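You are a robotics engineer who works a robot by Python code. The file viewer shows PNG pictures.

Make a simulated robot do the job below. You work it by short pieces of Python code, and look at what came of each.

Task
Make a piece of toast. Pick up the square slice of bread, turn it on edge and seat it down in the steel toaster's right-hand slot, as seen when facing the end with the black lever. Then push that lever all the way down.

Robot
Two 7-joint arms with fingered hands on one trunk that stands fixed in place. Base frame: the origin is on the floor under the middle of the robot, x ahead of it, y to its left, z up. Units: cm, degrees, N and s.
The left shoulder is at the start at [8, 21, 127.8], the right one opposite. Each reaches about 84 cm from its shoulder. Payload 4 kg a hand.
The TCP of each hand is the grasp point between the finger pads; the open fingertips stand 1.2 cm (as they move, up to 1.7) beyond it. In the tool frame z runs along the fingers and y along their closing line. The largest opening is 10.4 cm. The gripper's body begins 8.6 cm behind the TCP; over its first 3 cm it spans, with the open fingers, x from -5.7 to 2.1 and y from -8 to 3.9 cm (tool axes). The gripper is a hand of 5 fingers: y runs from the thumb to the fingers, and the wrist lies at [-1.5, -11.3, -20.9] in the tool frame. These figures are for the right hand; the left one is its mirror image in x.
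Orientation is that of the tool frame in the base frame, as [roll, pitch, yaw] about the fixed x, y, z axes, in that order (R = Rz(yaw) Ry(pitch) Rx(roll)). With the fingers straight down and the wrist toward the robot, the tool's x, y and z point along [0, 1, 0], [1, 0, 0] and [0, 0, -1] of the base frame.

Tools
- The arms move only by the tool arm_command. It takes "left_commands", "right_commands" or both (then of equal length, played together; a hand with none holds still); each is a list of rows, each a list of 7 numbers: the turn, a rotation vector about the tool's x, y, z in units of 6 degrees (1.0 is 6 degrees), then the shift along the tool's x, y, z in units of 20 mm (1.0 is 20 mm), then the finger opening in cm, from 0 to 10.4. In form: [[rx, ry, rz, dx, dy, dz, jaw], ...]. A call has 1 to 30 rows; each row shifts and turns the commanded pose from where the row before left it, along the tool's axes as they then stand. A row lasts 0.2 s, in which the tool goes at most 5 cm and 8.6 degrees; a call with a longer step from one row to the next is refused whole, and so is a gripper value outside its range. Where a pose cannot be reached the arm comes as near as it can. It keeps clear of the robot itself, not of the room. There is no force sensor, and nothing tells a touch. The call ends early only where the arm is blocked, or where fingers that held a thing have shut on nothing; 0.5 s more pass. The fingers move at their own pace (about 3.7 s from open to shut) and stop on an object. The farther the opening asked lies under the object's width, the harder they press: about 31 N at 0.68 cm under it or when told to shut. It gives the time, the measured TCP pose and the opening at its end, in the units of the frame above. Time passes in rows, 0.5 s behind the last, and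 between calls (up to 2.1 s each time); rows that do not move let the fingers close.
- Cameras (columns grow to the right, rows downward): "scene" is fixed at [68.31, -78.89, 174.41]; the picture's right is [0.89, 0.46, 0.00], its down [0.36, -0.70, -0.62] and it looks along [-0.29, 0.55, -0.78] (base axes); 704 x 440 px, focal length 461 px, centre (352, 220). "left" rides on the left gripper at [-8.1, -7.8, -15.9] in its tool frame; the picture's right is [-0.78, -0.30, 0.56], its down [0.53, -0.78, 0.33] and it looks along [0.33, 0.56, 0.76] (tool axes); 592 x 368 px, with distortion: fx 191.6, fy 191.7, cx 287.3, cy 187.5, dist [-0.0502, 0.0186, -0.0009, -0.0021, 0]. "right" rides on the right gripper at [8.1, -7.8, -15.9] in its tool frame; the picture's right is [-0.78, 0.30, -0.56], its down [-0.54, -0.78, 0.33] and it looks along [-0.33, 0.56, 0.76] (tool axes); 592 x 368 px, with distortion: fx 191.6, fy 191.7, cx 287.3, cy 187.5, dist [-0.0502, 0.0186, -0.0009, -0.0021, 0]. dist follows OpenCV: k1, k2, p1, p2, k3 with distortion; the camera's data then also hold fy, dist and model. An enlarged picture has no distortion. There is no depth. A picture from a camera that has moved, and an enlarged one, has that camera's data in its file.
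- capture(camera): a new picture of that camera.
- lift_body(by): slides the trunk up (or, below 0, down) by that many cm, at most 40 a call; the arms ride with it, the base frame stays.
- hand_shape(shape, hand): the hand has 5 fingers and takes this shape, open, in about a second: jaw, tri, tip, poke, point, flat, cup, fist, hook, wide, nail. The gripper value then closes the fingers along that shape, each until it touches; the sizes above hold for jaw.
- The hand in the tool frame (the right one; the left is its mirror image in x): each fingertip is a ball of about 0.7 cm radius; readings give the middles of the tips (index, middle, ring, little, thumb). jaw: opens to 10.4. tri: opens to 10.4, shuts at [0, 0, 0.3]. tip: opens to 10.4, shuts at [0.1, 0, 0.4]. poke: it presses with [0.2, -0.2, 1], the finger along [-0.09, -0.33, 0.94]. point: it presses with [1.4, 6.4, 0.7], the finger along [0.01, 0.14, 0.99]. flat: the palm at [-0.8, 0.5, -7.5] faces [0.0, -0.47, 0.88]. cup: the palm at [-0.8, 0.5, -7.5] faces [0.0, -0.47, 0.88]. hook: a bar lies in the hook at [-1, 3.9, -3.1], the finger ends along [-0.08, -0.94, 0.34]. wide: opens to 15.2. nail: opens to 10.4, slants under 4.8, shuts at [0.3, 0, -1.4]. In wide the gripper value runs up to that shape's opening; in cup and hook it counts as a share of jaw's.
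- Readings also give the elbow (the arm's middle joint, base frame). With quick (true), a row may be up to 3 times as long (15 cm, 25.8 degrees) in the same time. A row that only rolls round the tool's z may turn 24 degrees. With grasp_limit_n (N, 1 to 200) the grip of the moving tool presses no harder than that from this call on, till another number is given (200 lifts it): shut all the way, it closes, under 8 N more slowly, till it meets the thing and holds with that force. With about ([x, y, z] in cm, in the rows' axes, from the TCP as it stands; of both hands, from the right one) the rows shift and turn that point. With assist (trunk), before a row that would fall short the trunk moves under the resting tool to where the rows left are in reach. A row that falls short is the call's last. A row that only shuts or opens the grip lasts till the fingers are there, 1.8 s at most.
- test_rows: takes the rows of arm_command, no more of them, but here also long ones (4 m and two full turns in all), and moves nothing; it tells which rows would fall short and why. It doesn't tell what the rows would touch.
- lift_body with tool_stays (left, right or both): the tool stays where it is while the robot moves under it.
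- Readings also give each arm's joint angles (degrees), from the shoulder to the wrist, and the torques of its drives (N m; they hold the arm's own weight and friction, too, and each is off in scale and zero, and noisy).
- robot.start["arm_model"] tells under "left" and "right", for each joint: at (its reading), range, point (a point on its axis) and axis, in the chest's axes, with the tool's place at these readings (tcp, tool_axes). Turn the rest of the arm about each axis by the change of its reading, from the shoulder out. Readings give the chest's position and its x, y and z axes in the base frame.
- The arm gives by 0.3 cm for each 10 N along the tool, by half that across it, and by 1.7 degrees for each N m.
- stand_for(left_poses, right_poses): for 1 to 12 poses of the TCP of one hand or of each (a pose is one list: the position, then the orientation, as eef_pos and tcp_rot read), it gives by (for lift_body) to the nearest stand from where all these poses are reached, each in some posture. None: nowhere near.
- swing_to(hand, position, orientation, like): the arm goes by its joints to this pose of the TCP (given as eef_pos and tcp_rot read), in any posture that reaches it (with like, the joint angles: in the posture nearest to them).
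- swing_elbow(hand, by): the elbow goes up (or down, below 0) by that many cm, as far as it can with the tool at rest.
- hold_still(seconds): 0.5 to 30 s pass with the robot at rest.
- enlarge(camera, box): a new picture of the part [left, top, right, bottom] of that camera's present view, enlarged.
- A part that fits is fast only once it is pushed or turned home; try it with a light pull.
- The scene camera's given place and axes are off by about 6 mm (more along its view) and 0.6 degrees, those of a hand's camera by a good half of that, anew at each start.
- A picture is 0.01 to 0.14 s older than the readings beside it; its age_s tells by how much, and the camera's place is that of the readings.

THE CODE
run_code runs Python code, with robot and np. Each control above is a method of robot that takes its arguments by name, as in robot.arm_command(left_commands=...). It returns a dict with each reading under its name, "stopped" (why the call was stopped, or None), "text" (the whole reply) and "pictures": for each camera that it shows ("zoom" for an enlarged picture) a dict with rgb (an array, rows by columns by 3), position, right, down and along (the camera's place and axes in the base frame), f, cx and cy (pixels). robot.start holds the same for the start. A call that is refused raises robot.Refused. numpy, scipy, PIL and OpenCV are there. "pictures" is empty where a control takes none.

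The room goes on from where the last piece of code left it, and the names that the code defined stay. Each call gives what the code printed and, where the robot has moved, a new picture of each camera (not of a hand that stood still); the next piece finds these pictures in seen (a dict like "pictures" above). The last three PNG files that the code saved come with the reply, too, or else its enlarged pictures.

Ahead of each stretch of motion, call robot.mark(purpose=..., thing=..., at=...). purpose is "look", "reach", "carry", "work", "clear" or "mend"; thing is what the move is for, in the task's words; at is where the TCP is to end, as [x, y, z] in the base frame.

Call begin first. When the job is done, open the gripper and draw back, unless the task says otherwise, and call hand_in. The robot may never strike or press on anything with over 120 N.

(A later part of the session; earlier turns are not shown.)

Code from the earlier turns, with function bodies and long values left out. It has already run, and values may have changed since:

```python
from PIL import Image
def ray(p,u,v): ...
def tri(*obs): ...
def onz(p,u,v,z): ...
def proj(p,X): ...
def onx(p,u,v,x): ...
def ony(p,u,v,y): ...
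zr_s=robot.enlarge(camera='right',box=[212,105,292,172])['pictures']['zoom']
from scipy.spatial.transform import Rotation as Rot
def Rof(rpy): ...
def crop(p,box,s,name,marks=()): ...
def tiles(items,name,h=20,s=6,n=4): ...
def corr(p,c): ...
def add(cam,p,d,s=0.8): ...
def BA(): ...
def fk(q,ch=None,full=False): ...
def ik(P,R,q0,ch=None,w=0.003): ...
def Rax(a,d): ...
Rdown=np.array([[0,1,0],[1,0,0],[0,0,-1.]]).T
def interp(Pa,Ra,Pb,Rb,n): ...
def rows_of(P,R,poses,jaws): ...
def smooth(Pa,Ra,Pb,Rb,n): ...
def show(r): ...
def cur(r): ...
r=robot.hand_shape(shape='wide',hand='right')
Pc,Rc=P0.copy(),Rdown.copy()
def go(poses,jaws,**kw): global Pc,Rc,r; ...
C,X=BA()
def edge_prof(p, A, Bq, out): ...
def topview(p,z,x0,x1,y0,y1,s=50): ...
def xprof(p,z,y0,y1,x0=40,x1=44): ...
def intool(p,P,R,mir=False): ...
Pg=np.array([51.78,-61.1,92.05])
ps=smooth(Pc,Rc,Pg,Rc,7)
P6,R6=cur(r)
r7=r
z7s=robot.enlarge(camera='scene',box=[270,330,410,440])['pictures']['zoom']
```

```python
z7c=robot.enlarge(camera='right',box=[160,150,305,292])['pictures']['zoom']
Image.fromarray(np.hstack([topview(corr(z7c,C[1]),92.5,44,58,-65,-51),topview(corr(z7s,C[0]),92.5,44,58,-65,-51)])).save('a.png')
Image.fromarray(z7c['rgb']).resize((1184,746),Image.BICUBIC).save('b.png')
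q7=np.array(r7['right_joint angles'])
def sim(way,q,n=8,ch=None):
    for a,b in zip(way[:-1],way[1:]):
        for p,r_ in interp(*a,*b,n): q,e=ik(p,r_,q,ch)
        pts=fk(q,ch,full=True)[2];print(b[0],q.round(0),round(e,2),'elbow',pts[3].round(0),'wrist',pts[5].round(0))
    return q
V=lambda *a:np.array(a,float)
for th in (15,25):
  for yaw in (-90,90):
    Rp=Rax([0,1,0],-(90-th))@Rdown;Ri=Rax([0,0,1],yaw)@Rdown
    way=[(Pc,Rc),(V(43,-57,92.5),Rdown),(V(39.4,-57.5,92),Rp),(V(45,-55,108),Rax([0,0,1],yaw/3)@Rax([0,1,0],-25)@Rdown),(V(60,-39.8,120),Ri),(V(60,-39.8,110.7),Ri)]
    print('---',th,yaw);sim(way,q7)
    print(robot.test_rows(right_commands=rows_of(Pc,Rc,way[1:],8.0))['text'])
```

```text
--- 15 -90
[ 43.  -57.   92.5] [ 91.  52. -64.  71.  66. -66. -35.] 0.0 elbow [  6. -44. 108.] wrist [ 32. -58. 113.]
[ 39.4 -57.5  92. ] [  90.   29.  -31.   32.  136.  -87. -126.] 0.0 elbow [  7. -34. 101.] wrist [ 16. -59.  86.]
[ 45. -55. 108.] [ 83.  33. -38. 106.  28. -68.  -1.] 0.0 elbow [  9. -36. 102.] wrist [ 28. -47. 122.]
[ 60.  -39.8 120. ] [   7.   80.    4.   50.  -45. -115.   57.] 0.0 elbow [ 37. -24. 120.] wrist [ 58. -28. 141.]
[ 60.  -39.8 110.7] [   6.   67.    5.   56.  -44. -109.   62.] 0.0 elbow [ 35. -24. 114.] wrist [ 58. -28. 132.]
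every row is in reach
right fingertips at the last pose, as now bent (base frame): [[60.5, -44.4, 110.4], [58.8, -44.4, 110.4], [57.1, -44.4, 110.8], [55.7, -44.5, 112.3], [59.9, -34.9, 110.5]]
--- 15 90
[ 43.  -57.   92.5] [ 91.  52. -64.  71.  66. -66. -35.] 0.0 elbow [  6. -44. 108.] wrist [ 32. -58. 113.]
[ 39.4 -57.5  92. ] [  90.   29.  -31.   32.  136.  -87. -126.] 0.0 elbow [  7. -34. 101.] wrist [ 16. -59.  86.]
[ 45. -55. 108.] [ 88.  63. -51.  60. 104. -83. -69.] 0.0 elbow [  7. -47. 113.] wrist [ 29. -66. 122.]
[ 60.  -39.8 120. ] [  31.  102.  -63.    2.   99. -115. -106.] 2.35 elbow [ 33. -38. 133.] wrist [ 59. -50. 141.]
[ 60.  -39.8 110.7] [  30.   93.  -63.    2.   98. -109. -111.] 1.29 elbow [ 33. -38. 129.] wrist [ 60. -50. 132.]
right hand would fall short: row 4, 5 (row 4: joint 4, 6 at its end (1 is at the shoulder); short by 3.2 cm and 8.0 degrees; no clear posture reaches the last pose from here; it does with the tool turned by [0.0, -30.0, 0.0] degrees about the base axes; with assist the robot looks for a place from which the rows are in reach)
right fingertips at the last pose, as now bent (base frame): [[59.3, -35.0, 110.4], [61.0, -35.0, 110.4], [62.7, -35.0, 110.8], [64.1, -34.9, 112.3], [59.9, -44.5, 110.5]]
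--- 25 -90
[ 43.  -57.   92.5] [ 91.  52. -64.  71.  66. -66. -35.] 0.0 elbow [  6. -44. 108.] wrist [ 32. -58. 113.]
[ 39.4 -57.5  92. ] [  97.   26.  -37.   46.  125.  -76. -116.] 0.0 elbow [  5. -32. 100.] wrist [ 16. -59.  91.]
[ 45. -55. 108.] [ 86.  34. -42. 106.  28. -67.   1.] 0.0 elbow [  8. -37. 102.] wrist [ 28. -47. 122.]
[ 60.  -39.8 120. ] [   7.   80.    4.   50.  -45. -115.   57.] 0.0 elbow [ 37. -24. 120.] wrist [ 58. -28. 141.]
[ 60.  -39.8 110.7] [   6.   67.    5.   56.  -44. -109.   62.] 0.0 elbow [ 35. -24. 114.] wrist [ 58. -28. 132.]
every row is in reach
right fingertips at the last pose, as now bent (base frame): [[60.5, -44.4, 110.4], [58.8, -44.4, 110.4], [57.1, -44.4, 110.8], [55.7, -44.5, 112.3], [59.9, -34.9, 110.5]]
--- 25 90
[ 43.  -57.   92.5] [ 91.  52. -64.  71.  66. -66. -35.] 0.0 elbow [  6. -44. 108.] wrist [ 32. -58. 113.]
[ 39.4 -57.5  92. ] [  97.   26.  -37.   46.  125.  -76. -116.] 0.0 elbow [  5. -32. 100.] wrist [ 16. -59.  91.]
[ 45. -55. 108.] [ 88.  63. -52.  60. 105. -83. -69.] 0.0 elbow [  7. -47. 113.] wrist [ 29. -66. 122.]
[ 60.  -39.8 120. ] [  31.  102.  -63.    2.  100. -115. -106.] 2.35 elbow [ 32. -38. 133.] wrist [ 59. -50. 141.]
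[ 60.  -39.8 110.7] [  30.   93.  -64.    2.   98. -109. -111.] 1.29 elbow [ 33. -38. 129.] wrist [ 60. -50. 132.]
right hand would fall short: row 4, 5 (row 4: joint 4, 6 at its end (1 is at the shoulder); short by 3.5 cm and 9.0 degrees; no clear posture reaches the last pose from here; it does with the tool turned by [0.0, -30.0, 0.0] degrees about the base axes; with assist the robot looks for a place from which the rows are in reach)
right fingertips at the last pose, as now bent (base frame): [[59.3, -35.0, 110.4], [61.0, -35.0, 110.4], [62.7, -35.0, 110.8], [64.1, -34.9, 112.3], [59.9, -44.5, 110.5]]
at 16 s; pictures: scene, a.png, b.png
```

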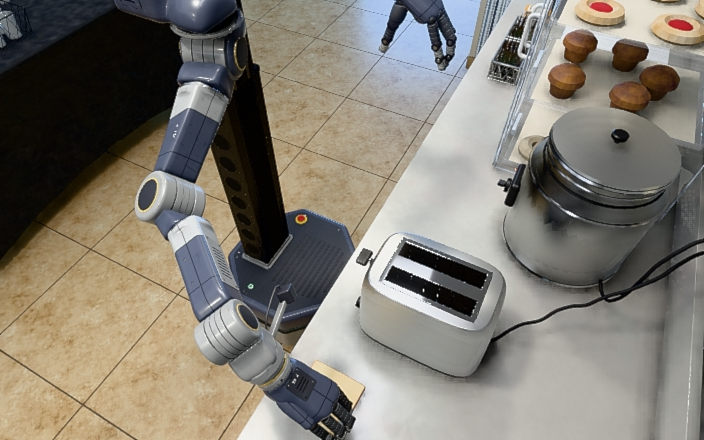

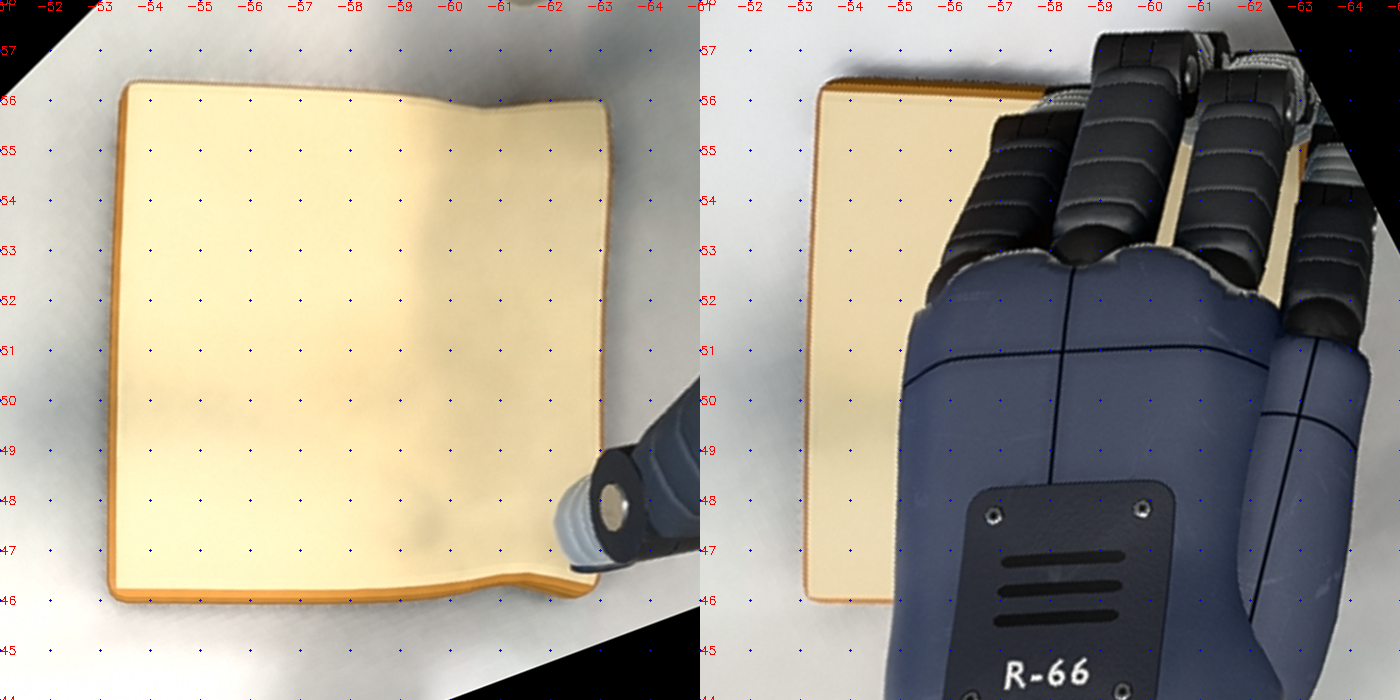

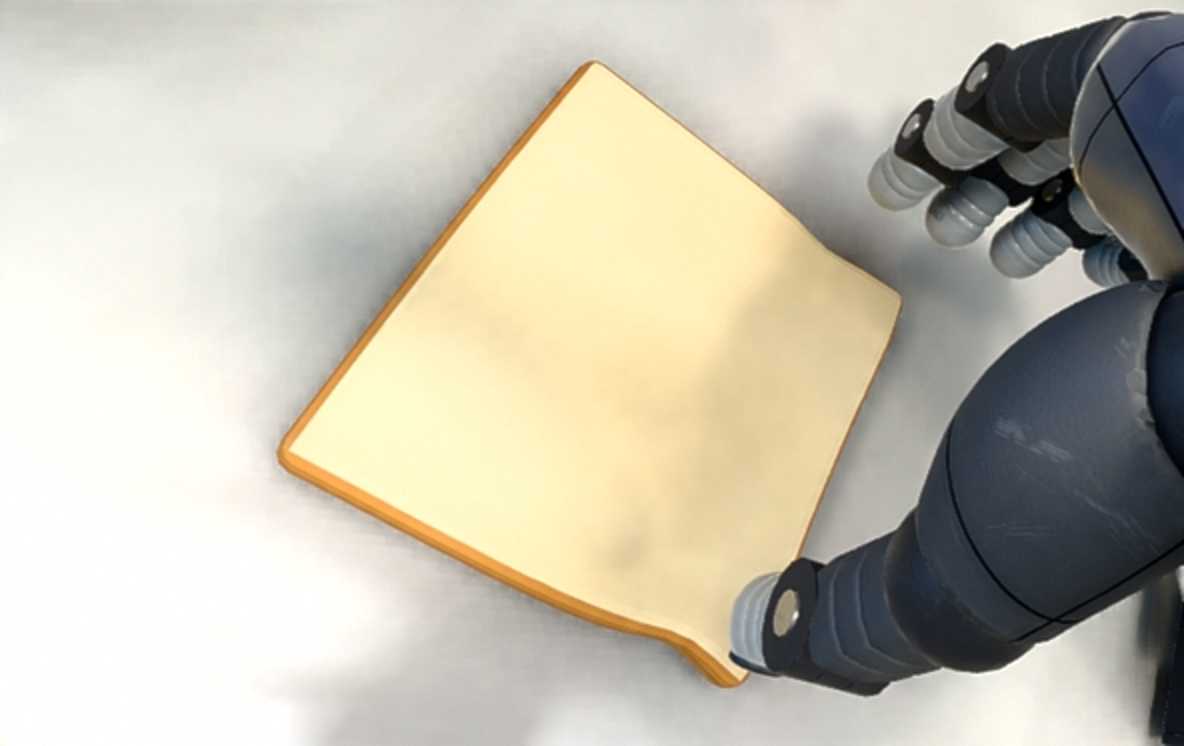

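```python
robot.mark(purpose='mend',thing='slice of bread (slide it to the counter edge to pinch its faces)',at=[41.85,-57.1,92.7])
Rs=Rax([0,1,0],3)@Rdown
Pa=V(51.25,-57.15,92.4);Pb=V(41.9,-57.15,92.45)
n=9;u=np.arange(1,n+1)/n
ease=lambda s:(1-np.cos(np.pi*np.clip(s,0,1)))/2
rv=Rot.from_matrix(Rc.T@Rs).as_rotvec()
ps=[(Pc+(Pa-Pc)*V(ease(s/0.65),ease(s/0.65),ease((s-0.2)/0.8)),Rc@Rot.from_rotvec(rv*ease(s/0.65)).as_matrix()) for s in u]
ps+=smooth(Pa,Rs,Pb,Rs,11)
go(ps,11.4)
P8,R8=cur(r);r8=r
print([P8+R8@np.array(t) for t in r['right_fingertips']])
z8b=robot.enlarge(camera='right',box=[170,130,365,315])['pictures']['zoom']
z8s=robot.enlarge(camera='scene',box=[220,310,380,440])['pictures']['zoom']
z8l=robot.enlarge(camera='left',box=[510,60,592,175])['pictures']['zoom']
```

```text
None
  time 20.4
  left_eef_pos [42.23, -6.45, 127.86]
  right_eef_pos [41.68, -57.02, 92.61]
  right_tcp_rot [-177.2, -0.2, 90.0]
  right_gripper_width 11.05
  right_shape wide
  right_fingertips [[0.63, 6.25, 0.17], [-1.11, 6.53, 0.11], [-2.84, 6.48, -0.2], [-4.3, 6.13, -2.21], [-0.08, -6.48, -0.11]]
  right_joint angles [92.4, 52.5, -65.3, 72.5, 65.2, -68.5, -33.8]
  right_joint torques [0.16, 10.04, 3.42, 4.09, 0.3, 0.14, -0.04]
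  right_elbow [5.17, -44.33, 108.75]
  chest position [0.29, -0.19, 127.88]
  cmd [ 41.9  -57.15  92.45] err [-0.22  0.13  0.16] [ 0.2 -0.2 -0. ]
[array([ 47.91, -56.39,  92.14]), array([ 48.2 , -58.13,  92.18]), array([ 48.16, -59.86,  92.48]), array([ 47.91, -61.33,  94.5 ]), array([ 35.21, -57.1 ,  93.04])]
at 20 s; pictures: scene, right, 059_zoom.png, 060_zoom.png, 061_zoom.png
```

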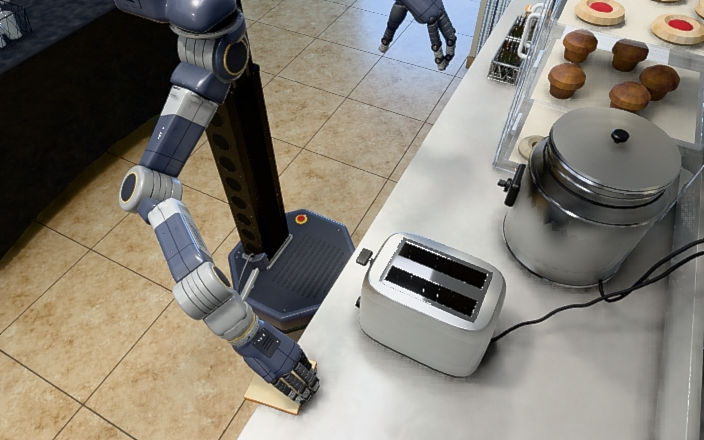

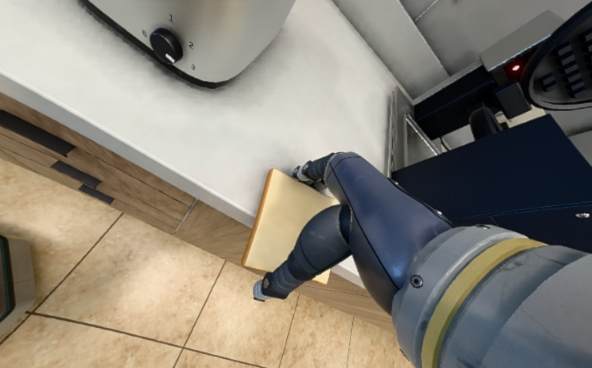

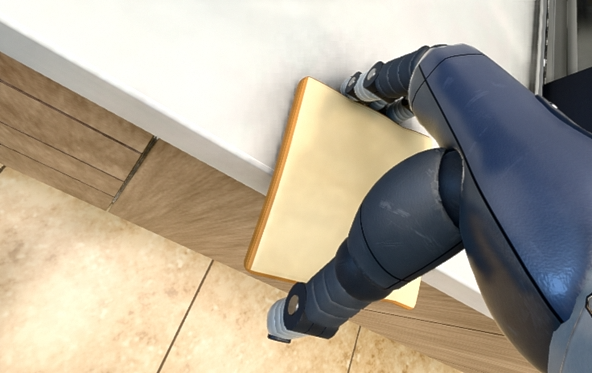

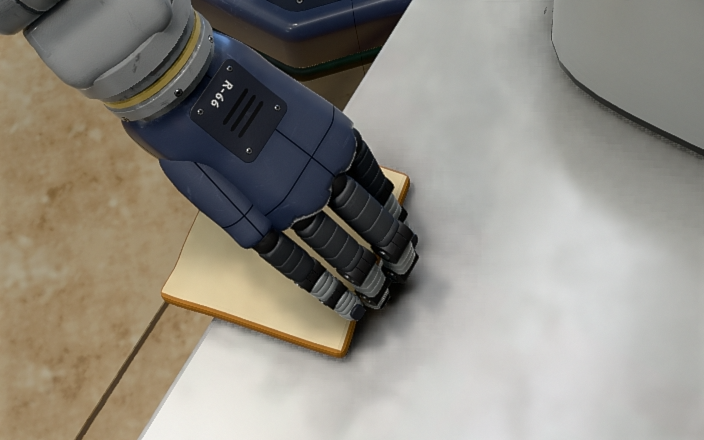

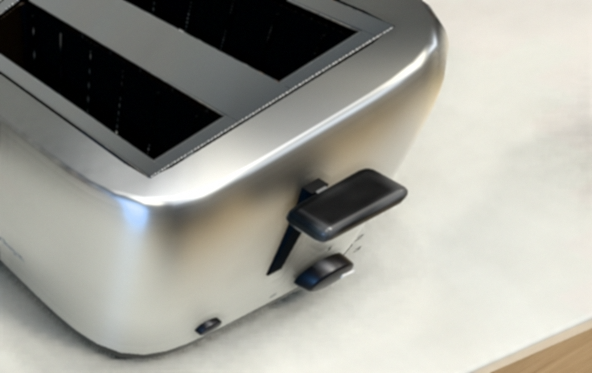

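```python
Image.fromarray(np.hstack([topview(corr(z8b,C[1]),92.5,35,49,-65,-51),topview(corr(z8s,C[0]),92.5,35,49,-65,-51)])).save('a.png')
print('RF',tri((corr(z8b,C[1]),414,307),(corr(z8s,C[0]),163,292)))
print('LB',tri((corr(z8b,C[1]),308,77),(corr(z8s,C[0]),407,176)))
print('LF',onz(corr(z8b,C[1]),250,269,92.4),'RB',onz(corr(z8s,C[0]),342,350,92.5))
```

```text
RF (array([ 38.1 , -64.57,  92.38]), [0.0, 0.0])
LB (array([ 46.31, -53.58,  92.66]), [0.05, 0.05])
LF [ 36.42 -55.08  92.4 ] RB [ 47.91 -62.83  92.5 ]
at 20 s; pictures: a.png
```

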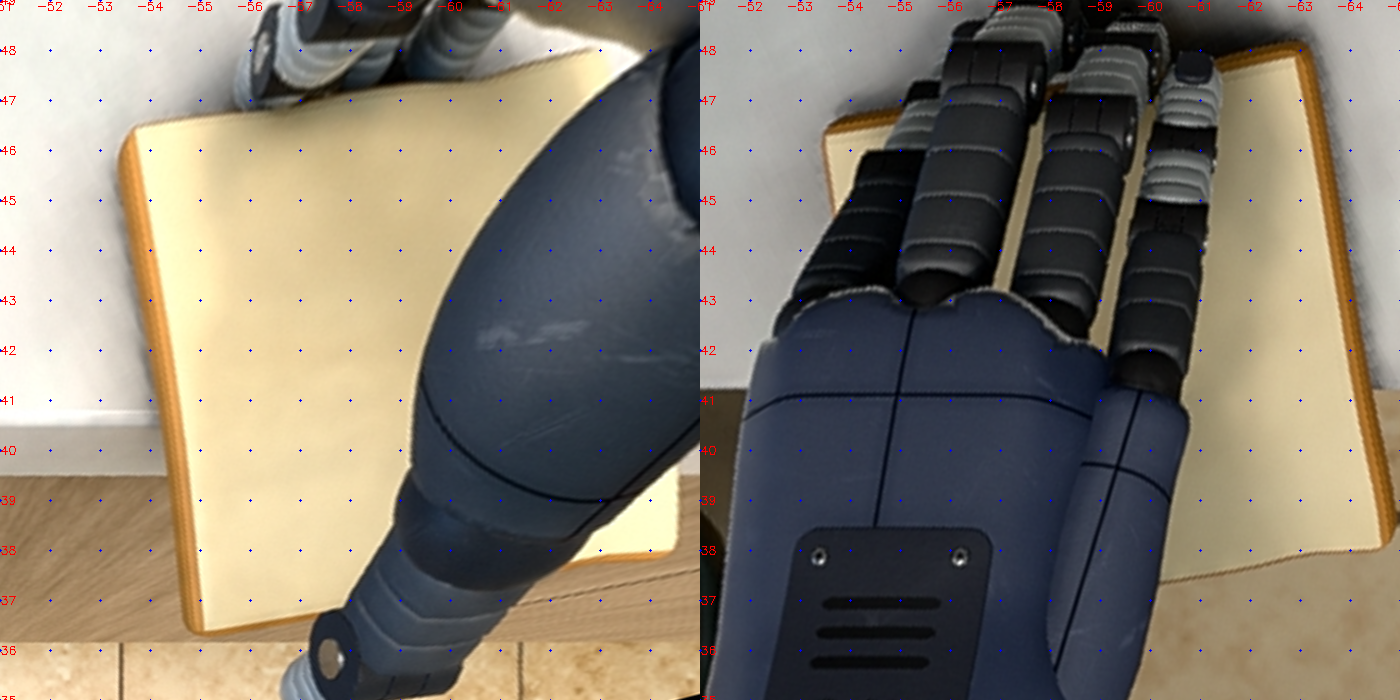

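```python
q8=np.array(r8['right_joint angles'])
def pinch_path(th,yaw,Pt,n=20):
    ps=[];js=[]
    for s in np.arange(1,n+1)/n:
        e=ease(s);p=-3+(90-th+3)*e
        R=Rax([0,0,1],yaw*ease((s-0.2)/0.8))@Rax([0,1,0],-p)@Rdown
        ex_=ease((s-0.15)/0.45)
        P=Pc+(Pt-Pc)*V(ex_,ease((s-0.2)/0.8),ease((s-0.4)/0.6))+V(0.4*(ease(s/0.1)-ease((s-0.15)/0.2)),0,1.5*(ease(s/0.25)-ease((s-0.35)/0.55)))
        ps.append((P,R));js.append(11.4-(11.4-4.5)*np.clip((s-0.55)/0.45,0,1))
    return ps,js
for th,yaw in ((20,9.5),(25,9.5),(20,5)):
    ps,js=pinch_path(th,yaw,V(39.2,-59.3,91.85))
    rows=rows_of(Pc,Rc,ps,js)
    print(th,yaw,np.abs(np.linalg.norm(np.array(rows)[:,:3],axis=1)).max()*6)
    t=robot.test_rows(right_commands=rows);print(t['text'])
    sim([(Pc,Rc),ps[-1]],q8,16)
for (P,R),j in zip(*pinch_path(20,9.5,V(39.2,-59.3,91.85))):
    w=j/2+0.7
    print(round(j,1),'finger',(P+R@V(0.6,w,0.15)).round(1),'thumb',(P+R@V(0,-w,0)).round(1),'IP',(P+R@V(0,-w+0.9*(w-4)/2.4,-2.1)).round(1))
```

```text
20 9.5 5.778911812609287
every row is in reach
right fingertips at the last pose, as now bent (base frame): [[41.2, -58.3, 97.8], [41.5, -59.9, 98.0], [41.5, -61.6, 98.1], [39.8, -63.5, 98.5], [36.8, -59.6, 85.9]]
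[ 39.2  -59.3   91.85] [  83.   44.  -30.   11.  132.  -97. -126.] 0.0 elbow [  9. -40. 105.] wrist [ 16. -65.  88.]
25 9.5 5.392843795014267
every row is in reach
right fingertips at the last pose, as now bent (base frame): [[41.6, -58.2, 97.5], [42.0, -59.8, 97.8], [42.0, -61.6, 97.9], [40.3, -63.4, 98.4], [36.3, -59.7, 86.1]]
[ 39.2  -59.3   91.85] [  88.   40.  -33.   23.  128.  -90. -120.] 0.0 elbow [  8. -39. 104.] wrist [ 16. -65.  90.]
20 5 5.7290698083324605
every row is in reach
right fingertips at the last pose, as now bent (base frame): [[41.2, -58.4, 97.7], [41.5, -60.1, 98.0], [41.3, -61.8, 98.1], [39.4, -63.5, 98.4], [36.7, -59.4, 85.9]]
[ 39.2  -59.3   91.85] [  88.   37.  -32.   23.  132.  -90. -124.] 0.0 elbow [  8. -38. 103.] wrist [ 16. -63.  88.]
11.4 finger [ 48.5 -56.6  92.2] thumb [ 35.7 -57.2  92.9] IP [ 36.7 -57.2  94.9]
11.4 finger [ 48.7 -56.6  92.7] thumb [ 35.9 -57.2  93.1] IP [ 36.8 -57.2  95.2]
11.4 finger [ 48.7 -56.6  93.4] thumb [ 35.9 -57.2  93.3] IP [ 36.8 -57.2  95.4]
11.4 finger [ 48.6 -56.6  94.1] thumb [ 35.8 -57.2  93.4] IP [ 36.5 -57.2  95.5]
11.4 finger [ 48.1 -56.6  94.7] thumb [ 35.4 -57.2  93.1] IP [ 36.1 -57.2  95.3]
11.4 finger [ 47.6 -56.6  95.1] thumb [ 35.  -57.3  92.6] IP [ 35.5 -57.3  94.9]
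11.4 finger [ 46.9 -56.6  95.7] thumb [ 34.7 -57.4  92.1] IP [ 34.9 -57.4  94.4]
11.4 finger [ 46.3 -56.7  96.2] thumb [ 34.4 -57.6  91.5] IP [ 34.4 -57.6  93.8]
11.4 finger [ 45.6 -56.8  96.7] thumb [ 34.2 -57.8  90.8] IP [ 34.  -57.8  93.1]
11.4 finger [ 44.9 -56.9  97.1] thumb [ 34.2 -58.1  90.1] IP [ 33.8 -58.1  92.4]
11.4 finger [ 44.3 -57.1  97.4] thumb [ 34.3 -58.3  89.4] IP [ 33.7 -58.4  91.6]
10.6 finger [ 43.5 -57.3  97.3] thumb [ 34.9 -58.6  88.9] IP [ 34.  -58.7  90.9]
9.9 finger [ 42.9 -57.5  97.1] thumb [ 35.6 -58.8  88.6] IP [ 34.4 -58.9  90.4]
9.1 finger [ 42.2 -57.7  96.8] thumb [ 36.2 -59.   88.3] IP [ 34.8 -59.1  89.9]
8.3 finger [ 41.7 -57.9  96.4] thumb [ 36.7 -59.1  88.1] IP [ 35.1 -59.4  89.5]
7.6 finger [ 41.3 -58.1  96. ] thumb [ 37.2 -59.3  88.1] IP [ 35.4 -59.5  89.2]
6.8 finger [ 40.9 -58.3  95.7] thumb [ 37.6 -59.4  88.2] IP [ 35.7 -59.7  89.1]
6.0 finger [ 40.6 -58.4  95.3] thumb [ 37.8 -59.4  88.4] IP [ 35.9 -59.8  89.1]
5.3 finger [ 40.4 -58.5  94.9] thumb [ 38.1 -59.5  88.7] IP [ 36.  -59.8  89.2]
4.5 finger [ 40.2 -58.5  94.6] thumb [ 38.2 -59.5  89.1] IP [ 36.1 -59.8  89.4]
at 20 s; pictures: scene
```

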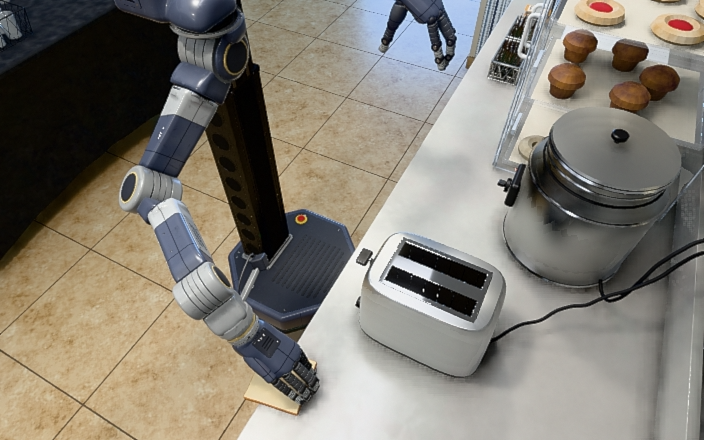

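```python
robot.mark(purpose='reach',thing='slice of bread',at=[39.2,-59.3,92.2])
Pt=V(39.3,-59.35,92.0);ps=[];js=[];n=18
for s in np.arange(1,n+1)/n:
    p=-3+73*ease(s)
    R=Rax([0,0,1],8*ease((s-0.2)/0.8))@Rax([0,1,0],-p)@Rdown
    P=Pc+(Pt-Pc)*V(ease((s-0.17)/0.45),ease((s-0.2)/0.8),ease((s-0.4)/0.6))+V(0,0,1.6*(ease(s/0.25)-ease((s-0.35)/0.55)))
    ps.append((P,R));js.append(12.4-(12.4-4.0)*np.clip((s-0.45)/0.55,0,1))
go(ps,js)
P9,R9=cur(r);r9=r
print([P9+R9@np.array(t) for t in r['right_fingertips']])
z9b=robot.enlarge(camera='right',box=[190,150,350,290])['pictures']['zoom']
z9s=robot.enlarge(camera='scene',box=[190,310,350,440])['pictures']['zoom']
```

```text
None
  time 24.4
  left_eef_pos [42.23, -6.46, 127.86]
  right_eef_pos [39.17, -59.34, 92.21]
  right_tcp_rot [109.8, 0.0, 97.9]
  right_gripper_width 4.07
  right_shape wide
  right_fingertips [[0.55, 2.47, 0.41], [-1.15, 2.93, 0.39], [-2.67, 2.79, 0.04], [-4.34, 3.0, -1.19], [0.08, -2.86, 0.3]]
  right_joint angles [82.4, 38.8, -13.1, 18.9, 116.8, -95.5, -122.6]
  right_joint torques [-0.1, 11.04, 0.84, 5.52, 0.98, -0.76, 0.03]
  right_elbow [9.81, -38.28, 103.38]
  chest position [0.28, -0.2, 127.88]
  cmd [ 39.3  -59.35  92.  ] err [-0.13  0.01  0.21] [ 0.03 -0.2  -0.1 ]
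[array([ 40.31, -58.63,  94.4 ]), array([ 40.67, -60.29,  94.83]), array([ 40.51, -61.85,  94.82]), array([ 39.66, -63.65,  95.44]), array([ 38.48, -59.36,  89.42])]
at 24 s; pictures: scene, right, 068_zoom.png, 069_zoom.png
```

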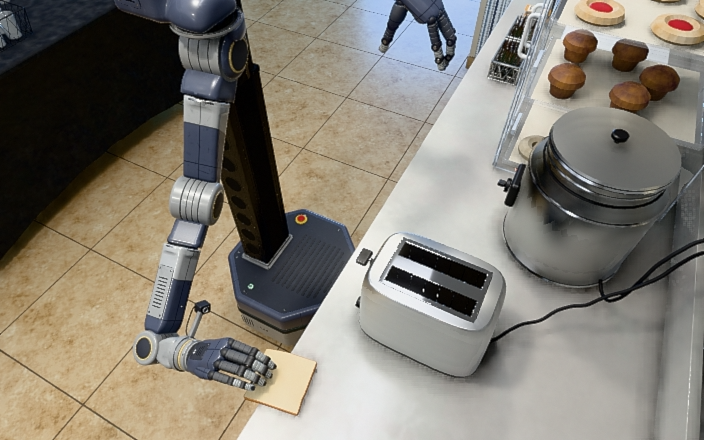

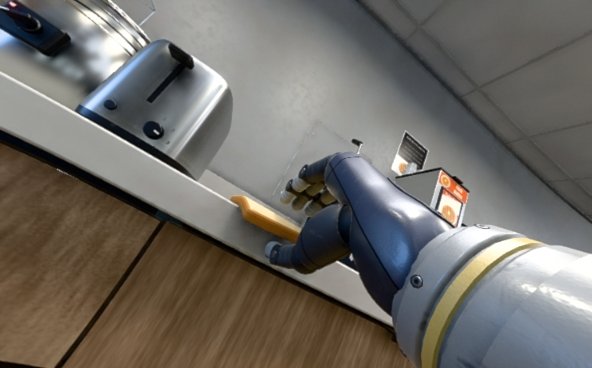

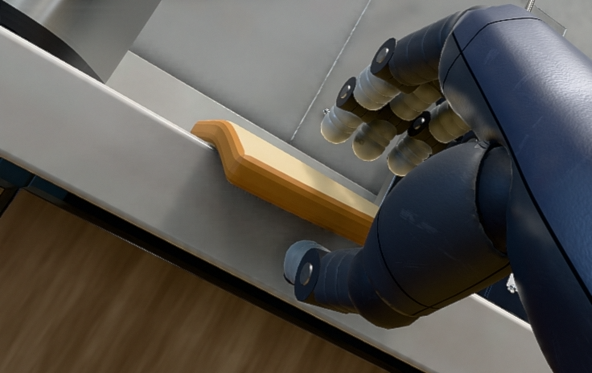

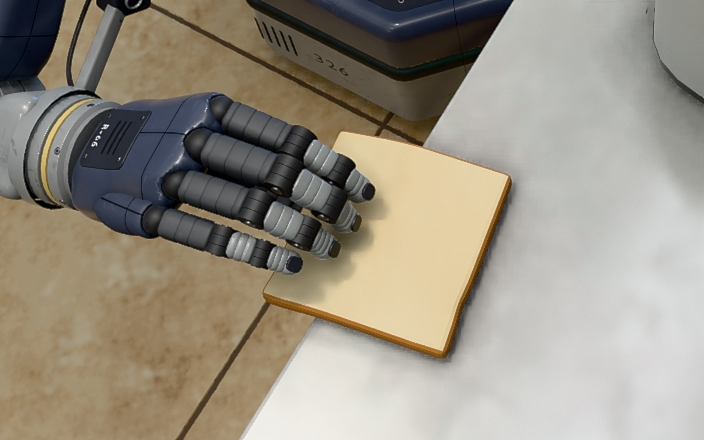

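```python
print('LF',tri((corr(z9b,C[1]),229,121),(corr(z9s,C[0]),342,132)),'LB',onz(corr(z9s,C[0]),508,176,92.5),'RB',onz(corr(z9s,C[0]),443,350,92.5))
z9t=robot.enlarge(camera='right',box=[70,30,240,185])['pictures']['zoom']
Pp=Pc+V(0.35,0.05,-0.1)
go([(Pp,Rc)]*6,[3.0,0.3,0.3,0.3,0.3,0.3],grasp_limit_n=4)
P10,R10=cur(r);r10=r
print([P10+R10@np.array(t) for t in r['right_fingertips']])
z10b=robot.enlarge(camera='right',box=[190,150,350,290])['pictures']['zoom']
z10s=robot.enlarge(camera='scene',box=[190,310,350,440])['pictures']['zoom']
```

```text
LF (array([ 36.57, -54.78,  91.93]), [0.54, 0.54]) LB [ 46.27 -53.5   92.5 ] RB [ 47.88 -62.84  92.5 ]
None
  time 26.8
  left_eef_pos [42.22, -6.44, 127.86]
  right_eef_pos [39.5, -59.14, 92.19]
  right_tcp_rot [109.9, 0.0, 97.8]
  right_gripper_width 0.2
  right_shape wide
  right_fingertips [[0.63, 0.63, 0.42], [-1.14, 0.99, 0.48], [-2.8, 0.22, 0.01], [-4.3, 0.24, -1.21], [-0.01, -1.11, 0.34]]
  right_joint angles [81.9, 38.9, -13.0, 18.7, 116.9, -95.1, -122.8]
  right_joint torques [-0.58, 10.9, 0.92, 4.6, 0.81, -0.66, -0.07]
  right_elbow [10.35, -38.24, 103.08]
  chest position [0.26, -0.17, 127.88]
  cmd [ 39.65 -59.3   91.9 ] err [-0.15  0.16  0.29] [ 0.01 -0.1  -0.2 ]
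[array([ 40.02, -58.43,  92.64]), array([ 40.44, -60.16,  92.96]), array([ 39.96, -61.9 ,  92.39]), array([ 39.04, -63.54,  92.83]), array([ 39.44, -59.16,  91.03])]
at 27 s; pictures: scene, right, 071_zoom.png, 073_zoom.png, 074_zoom.png
```

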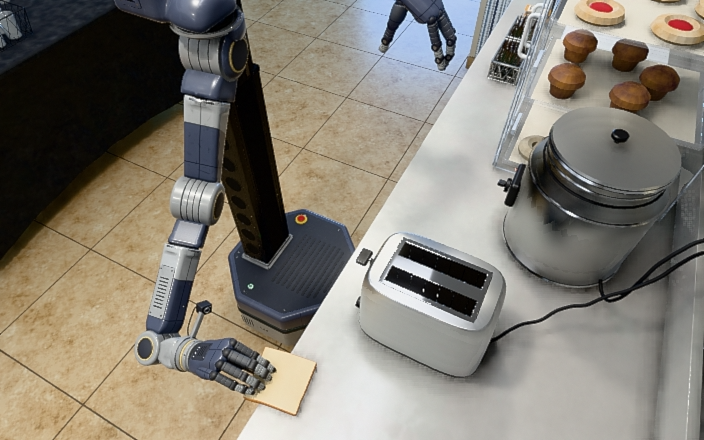

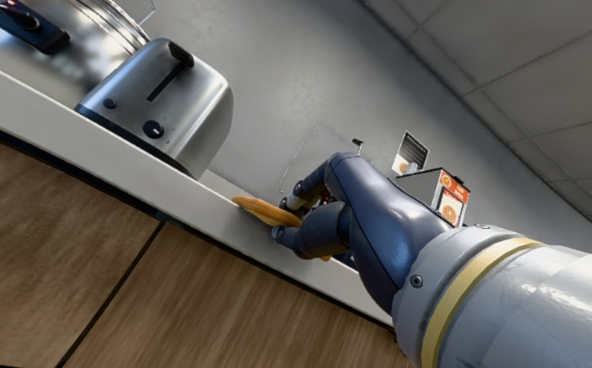

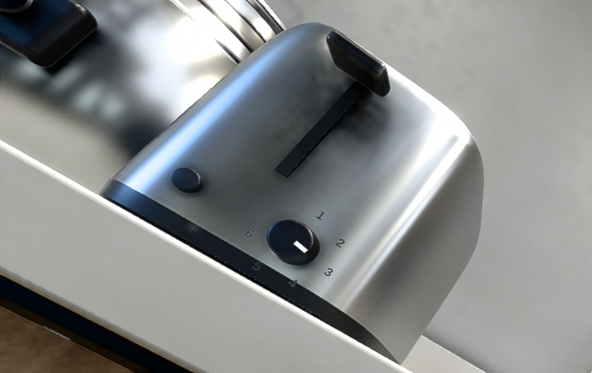

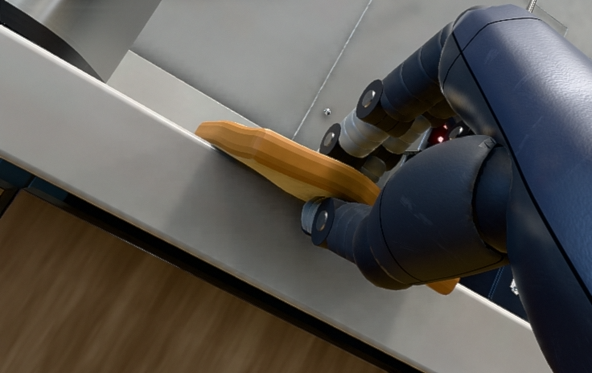

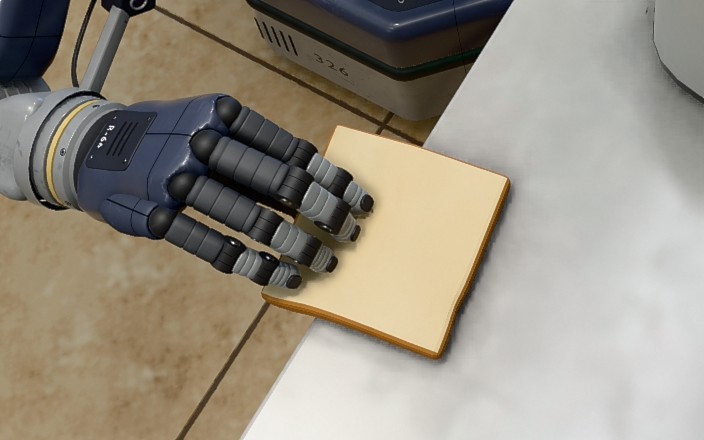

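```python
robot.mark(purpose='carry',thing='slice of bread',at=[61.0,-39.8,110.2])
ps=[];n=14;Pst=Pc.copy()
for s in np.arange(1,n+1)/n:
    e=ease(s);a=np.radians(85*e)
    P=Pst+V(0.986,0.165,0)*8.0*(1-np.cos(a))+V(0,0,8.0*np.sin(a)+2.5*e**2)
    R=Rax([0,0,1],8-12*ease((s-0.55)/0.45))@Rax([0,1,0],-(70-62*e**1.2))@Rdown
    ps.append((P,R))
rows=rows_of(Pc,Rc,ps,0.3);print(np.linalg.norm(np.array(rows)[:,:3],axis=1).max()*6)
go(ps,0.3)
P11,R11=cur(r);r11=r
z11b=robot.enlarge(camera='right',box=[180,130,350,290])['pictures']['zoom']
z11s=robot.enlarge(camera='scene',box=[230,310,390,440])['pictures']['zoom']
z11l=robot.enlarge(camera='left',box=[490,20,592,140])['pictures']['zoom']
```

```text
7.358216689147633
None
  time 29.9
  left_eef_pos [42.23, -6.46, 127.85]
  right_eef_pos [46.6, -58.12, 102.43]
  right_tcp_rot [172.3, 0.0, 86.3]
  right_gripper_width 0.2
  right_shape wide
  right_fingertips [[0.55, 0.48, 0.45], [-1.09, 0.9, 0.41], [-2.8, 0.22, 0.01], [-4.3, 0.24, -1.21], [-0.01, -1.11, 0.34]]
  right_joint angles [80.9, 51.3, -40.7, 75.5, 57.4, -75.9, -30.8]
  right_joint torques [-0.44, 12.24, 3.2, 4.57, 0.51, 0.73, -0.06]
  right_elbow [10.29, -43.37, 108.03]
  chest position [0.37, -0.18, 127.82]
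  cmd [ 46.85 -58.1  102.37] err [-0.25 -0.02  0.06] [0.02 0.3  0.3 ]
at 30 s; pictures: scene, right, 077_zoom.png, 078_zoom.png, 079_zoom.png
```

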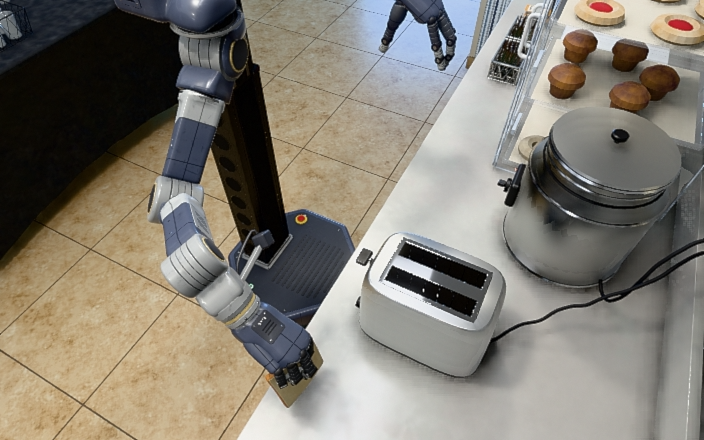

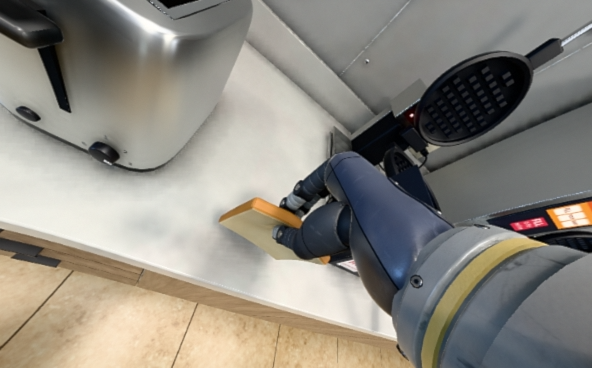

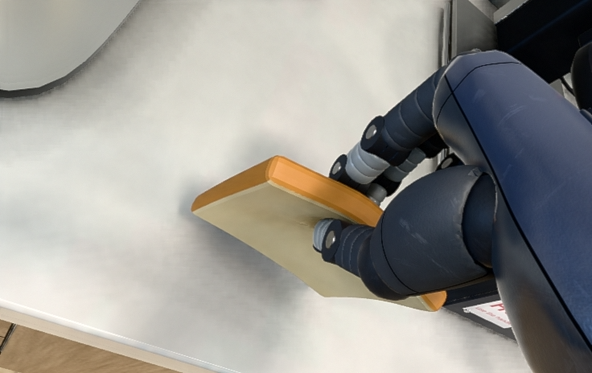

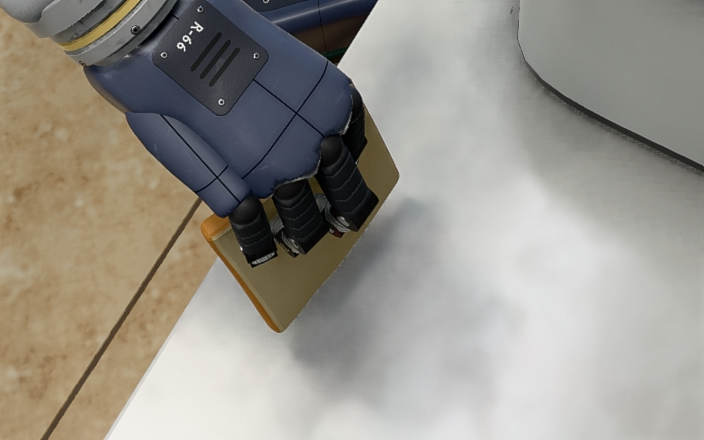

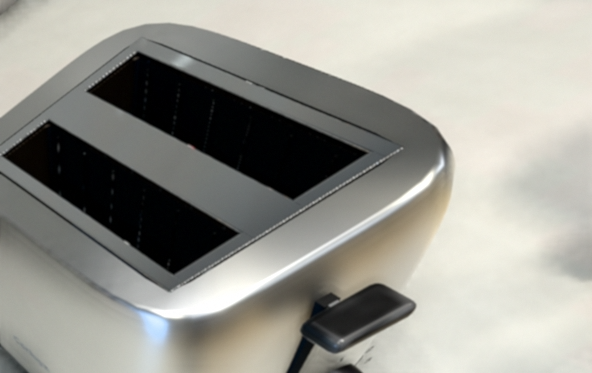

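```python
a_,s_=corr(z11b,C[1]),corr(z11s,C[0])
pts={'BL finger':tri((a_,197,197),(s_,399,177)),'BR thumb':tri((a_,324,297),(s_,271,328)),'TR thumb':tri((a_,434,311),(s_,201,225))}
for k,(p,e) in pts.items(): print(k,p,e,'tool',R11.T@(p-P11))
q11=np.array(r11['right_joint angles'])
def carry_path(Pt,Rt,n=17):
    rv=Rot.from_matrix(Rc.T@Rt).as_rotvec()
    return [(Pc+(Pt-Pc)*V(ease((s-0.1)/0.9),ease((s-0.3)/0.7),ease(s/0.6))+V(0,0,1.5*(ease(s/0.6)-ease((s-0.7)/0.3))),Rc@Rot.from_rotvec(rv*ease(s)).as_matrix()) for s in np.arange(1,n+1)/n]
for tilt in (0,5):
    Ri=Rax([0,0,1],-90)@Rax([0,1,0],-tilt)@Rdown
    ps=carry_path(V(60.5,-39.7,118.7),Ri)
    print(robot.test_rows(right_commands=rows_of(Pc,Rc,ps+[(V(60.5,-39.7,110.2),Ri)],0.3))['text'])
```

```text
BL finger [ 48.11 -53.49  94.54] [0.08, 0.08] tool [4.72 0.14 7.98]
BR thumb [ 46.02 -63.04  93.84] [0.0, 0.0] tool [-4.95 -1.41  8.48]
TR thumb [ 43.46 -62.61 103.8 ] [0.08, 0.08] tool [-4.69 -2.64 -1.74]
every row is in reach
right fingertips at the last pose, as now bent (base frame): [[60.9, -40.1, 109.9], [59.2, -40.5, 109.9], [57.5, -39.8, 110.3], [56.0, -39.9, 111.5], [60.3, -38.5, 110.0]]
every row is in reach
right fingertips at the last pose, as now bent (base frame): [[61.0, -40.1, 110.0], [59.3, -40.5, 110.0], [57.6, -39.8, 110.3], [56.1, -39.8, 111.6], [60.4, -38.5, 109.9]]
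at 30 s; pictures: scene
```

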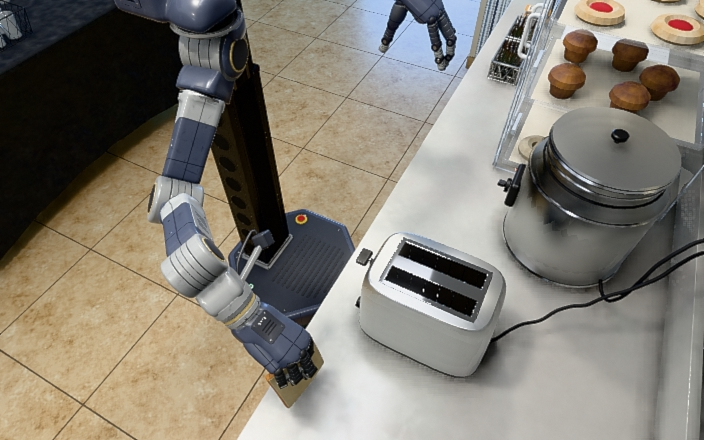

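```python
Ri=Rax([0,1,0],2)@Rax([0,0,1],-85)@Rax([0,1,0],-2)@Rdown
ps=carry_path(V(61.0,-40.15,118.2),Ri,17)
print(np.linalg.norm(np.array(rows_of(Pc,Rc,ps,0.3))[:,:3],axis=1).max()*6)
go(ps,0.3)
P12,R12=cur(r);r12=r
z12b=robot.enlarge(camera='right',box=[160,140,340,310])['pictures']['zoom']
z12s=robot.enlarge(camera='scene',box=[360,200,520,330])['pictures']['zoom']
z12l=robot.enlarge(camera='left',box=[380,0,560,130])['pictures']['zoom']
```

```text
7.503144138949247
None
  time 34.1
  left_eef_pos [42.21, -6.48, 127.88]
  right_eef_pos [60.99, -39.94, 118.2]
  right_tcp_rot [178.5, 2.2, 4.9]
  right_gripper_width 0.2
  right_shape wide
  right_fingertips [[0.55, 0.48, 0.45], [-1.09, 0.9, 0.41], [-2.8, 0.22, 0.01], [-4.3, 0.24, -1.21], [-0.01, -1.11, 0.34]]
  right_joint angles [30.5, 91.1, -62.2, 50.4, 30.0, -115.8, 83.4]
  right_joint torques [-0.05, 14.57, 2.8, 2.16, -0.91, -0.08, -0.06]
  right_elbow [33.13, -37.67, 127.38]
  chest position [0.44, -0.15, 127.73]
  cmd [ 61.   -40.15 118.2 ] err [-0.01  0.21  0.  ] [ 0.31  0.23 -0.11]
at 34 s; pictures: scene, right, 085_zoom.png, 086_zoom.png, 087_zoom.png
```

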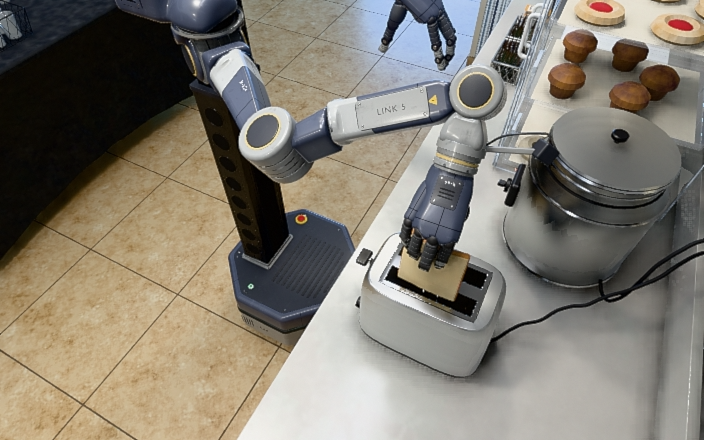

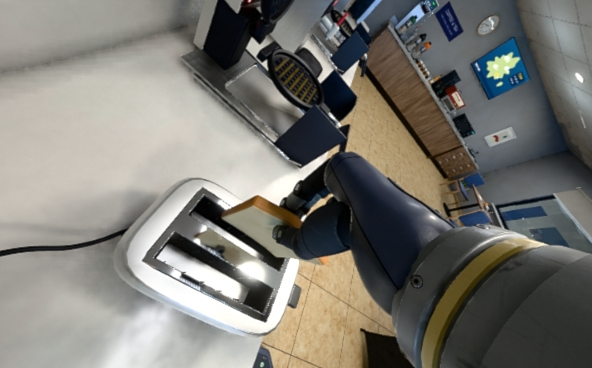

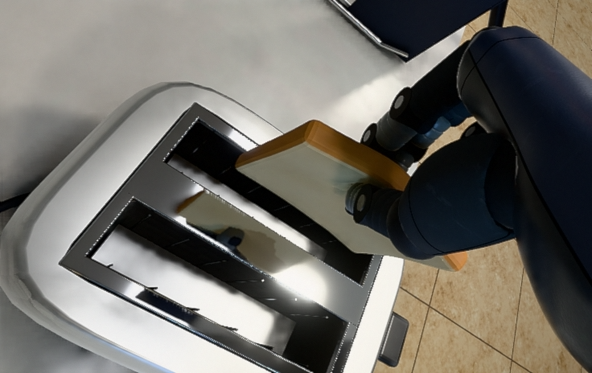

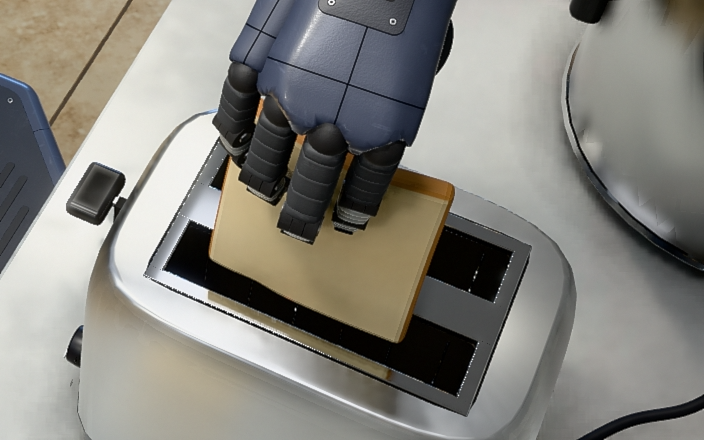

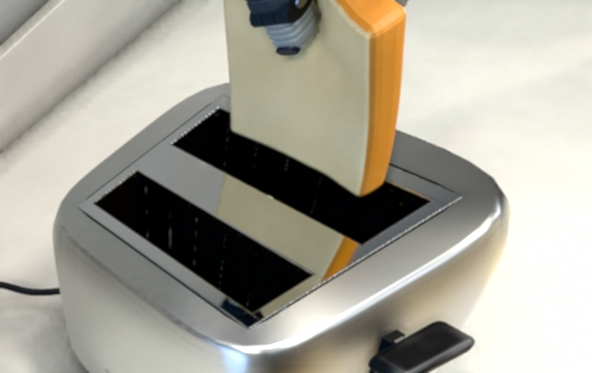

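```python
a_,s_,l_=corr(z12b,C[1]),corr(z12s,C[0]),corr(z12l,C[2])
print('far thumb',tri((a_,235,167),(l_,231,129)),'far finger',tri((a_,241,154),(s_,398,342)))
print('near thumb',tri((a_,353,251),(l_,362,196)),'near finger',tri((l_,383,184),(s_,210,259)))
print('top far finger',tri((a_,316,120),(s_,451,200)),'top near',tri((a_,455,271),(l_,371,35)))
print('plate RB',tri((a_,195,102),(s_,467,416),(l_,222,95)),'LB',tri((a_,59,264),(s_,531,245),(l_,78,207)))
print('slot a',[onz(a_,*q,108.85) for q in [(165,161),(200,118),(362,285)]])
print('slot s',[onz(s_,*q,108.85) for q in [(189,219),(163,268),(457,396),(480,343)]])
print('slot l',[onz(l_,*q,108.85) for q in [(172,144),(219,108),(432,200),(361,244)]])
z12c=robot.enlarge(camera='right',box=[170,185,280,275])['pictures']['zoom']
a=(255*(z12c['rgb']/255.)**0.55).astype('u1');Image.fromarray(a).resize((1184,746),Image.BICUBIC).save('a.png')
```

```text
far thumb (array([ 65.29, -39.56, 109.96]), [0.1, 0.1]) far finger (array([ 65.27, -40.56, 109.86]), [0.1, 0.1])
near thumb (array([ 55.75, -39.37, 109.73]), [0.04, 0.04]) near finger (array([ 55.59, -40.25, 109.74]), [0.06, 0.06])
top far finger (array([ 65.28, -39.32, 120.11]), [0.05, 0.05]) top near (array([ 55.98, -37.56, 119.66]), [0.11, 0.11])
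plate RB (array([ 69.3 , -42.03, 108.78]), [0.06, 0.1, 0.14]) LB (array([ 69.26, -31.71, 108.76]), [0.06, 0.1, 0.11])
slot a [array([ 68.49, -38.17, 108.85]), array([ 68.48, -41.4 , 108.85]), array([ 53.63, -38.13, 108.85])]
slot s [array([ 53.48, -38.08, 108.85]), array([ 53.52, -41.27, 108.85]), array([ 68.49, -41.37, 108.85]), array([ 68.59, -38.23, 108.85])]
slot l [array([ 68.51, -37.97, 108.85]), array([ 68.51, -41.1 , 108.85]), array([ 53.71, -41.14, 108.85]), array([ 53.74, -37.9 , 108.85])]
at 34 s; pictures: a.png
```

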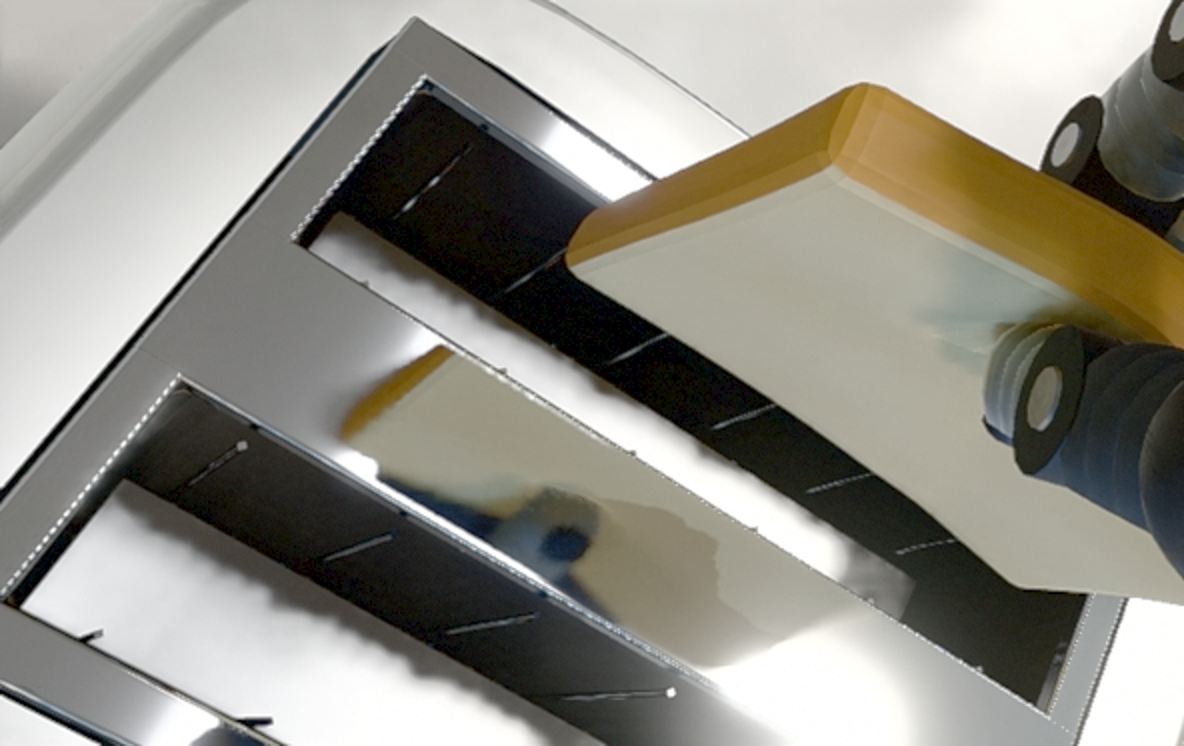

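```python
c_=corr(z12c,C[1]);zz=corr(zr_s,C[1])
fl=[tri((c_,62.5,239.5),(zz,297,152)),tri((c_,11,304),(zz,262,127)),tri((c_,171,105.5),(zz,379,213))];print(fl)
zf=np.mean([f[0][2] for f in fl]);assert 101.8<zf<102.8
dz=109.68-zf+0.05
go(smooth(Pc,Rc,Pc+V(0.35,0.15,-dz),Rc,11),0.3)
P13,R13=cur(r);r13=r
z13b=robot.enlarge(camera='right',box=[160,140,340,310])['pictures']['zoom']
z13s=robot.enlarge(camera='scene',box=[350,200,520,330])['pictures']['zoom']
z13l=robot.enlarge(camera='left',box=[380,0,560,150])['pictures']['zoom']
```

```text
[(array([ 68.15, -35.28, 102.56]), [0.06, 0.06]), (array([ 68.15, -33.03, 102.49]), [0.07, 0.07]), (array([ 68.1 , -40.86, 102.63]), [0.03, 0.03])]
None
  time 36.6
  left_eef_pos [42.23, -6.46, 127.86]
  right_eef_pos [61.23, -39.85, 111.1]
  right_tcp_rot [178.5, 2.2, 4.9]
  right_gripper_width 0.2
  right_shape wide
  right_fingertips [[0.55, 0.48, 0.45], [-1.09, 0.9, 0.41], [-2.8, 0.22, 0.01], [-4.3, 0.24, -1.21], [-0.01, -1.11, 0.34]]
  right_joint angles [31.8, 82.3, -63.3, 54.0, 26.7, -111.8, 87.6]
  right_joint torques [-0.07, 14.65, 2.64, 2.12, -0.85, -0.13, -0.03]
  right_elbow [32.29, -38.23, 122.92]
  chest position [0.45, -0.14, 127.73]
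  cmd [ 61.35 -40.   111.03] err [-0.12  0.15  0.07] [ 0.31  0.23 -0.11]
at 37 s; pictures: scene, right, 091_zoom.png, 092_zoom.png, 093_zoom.png
```

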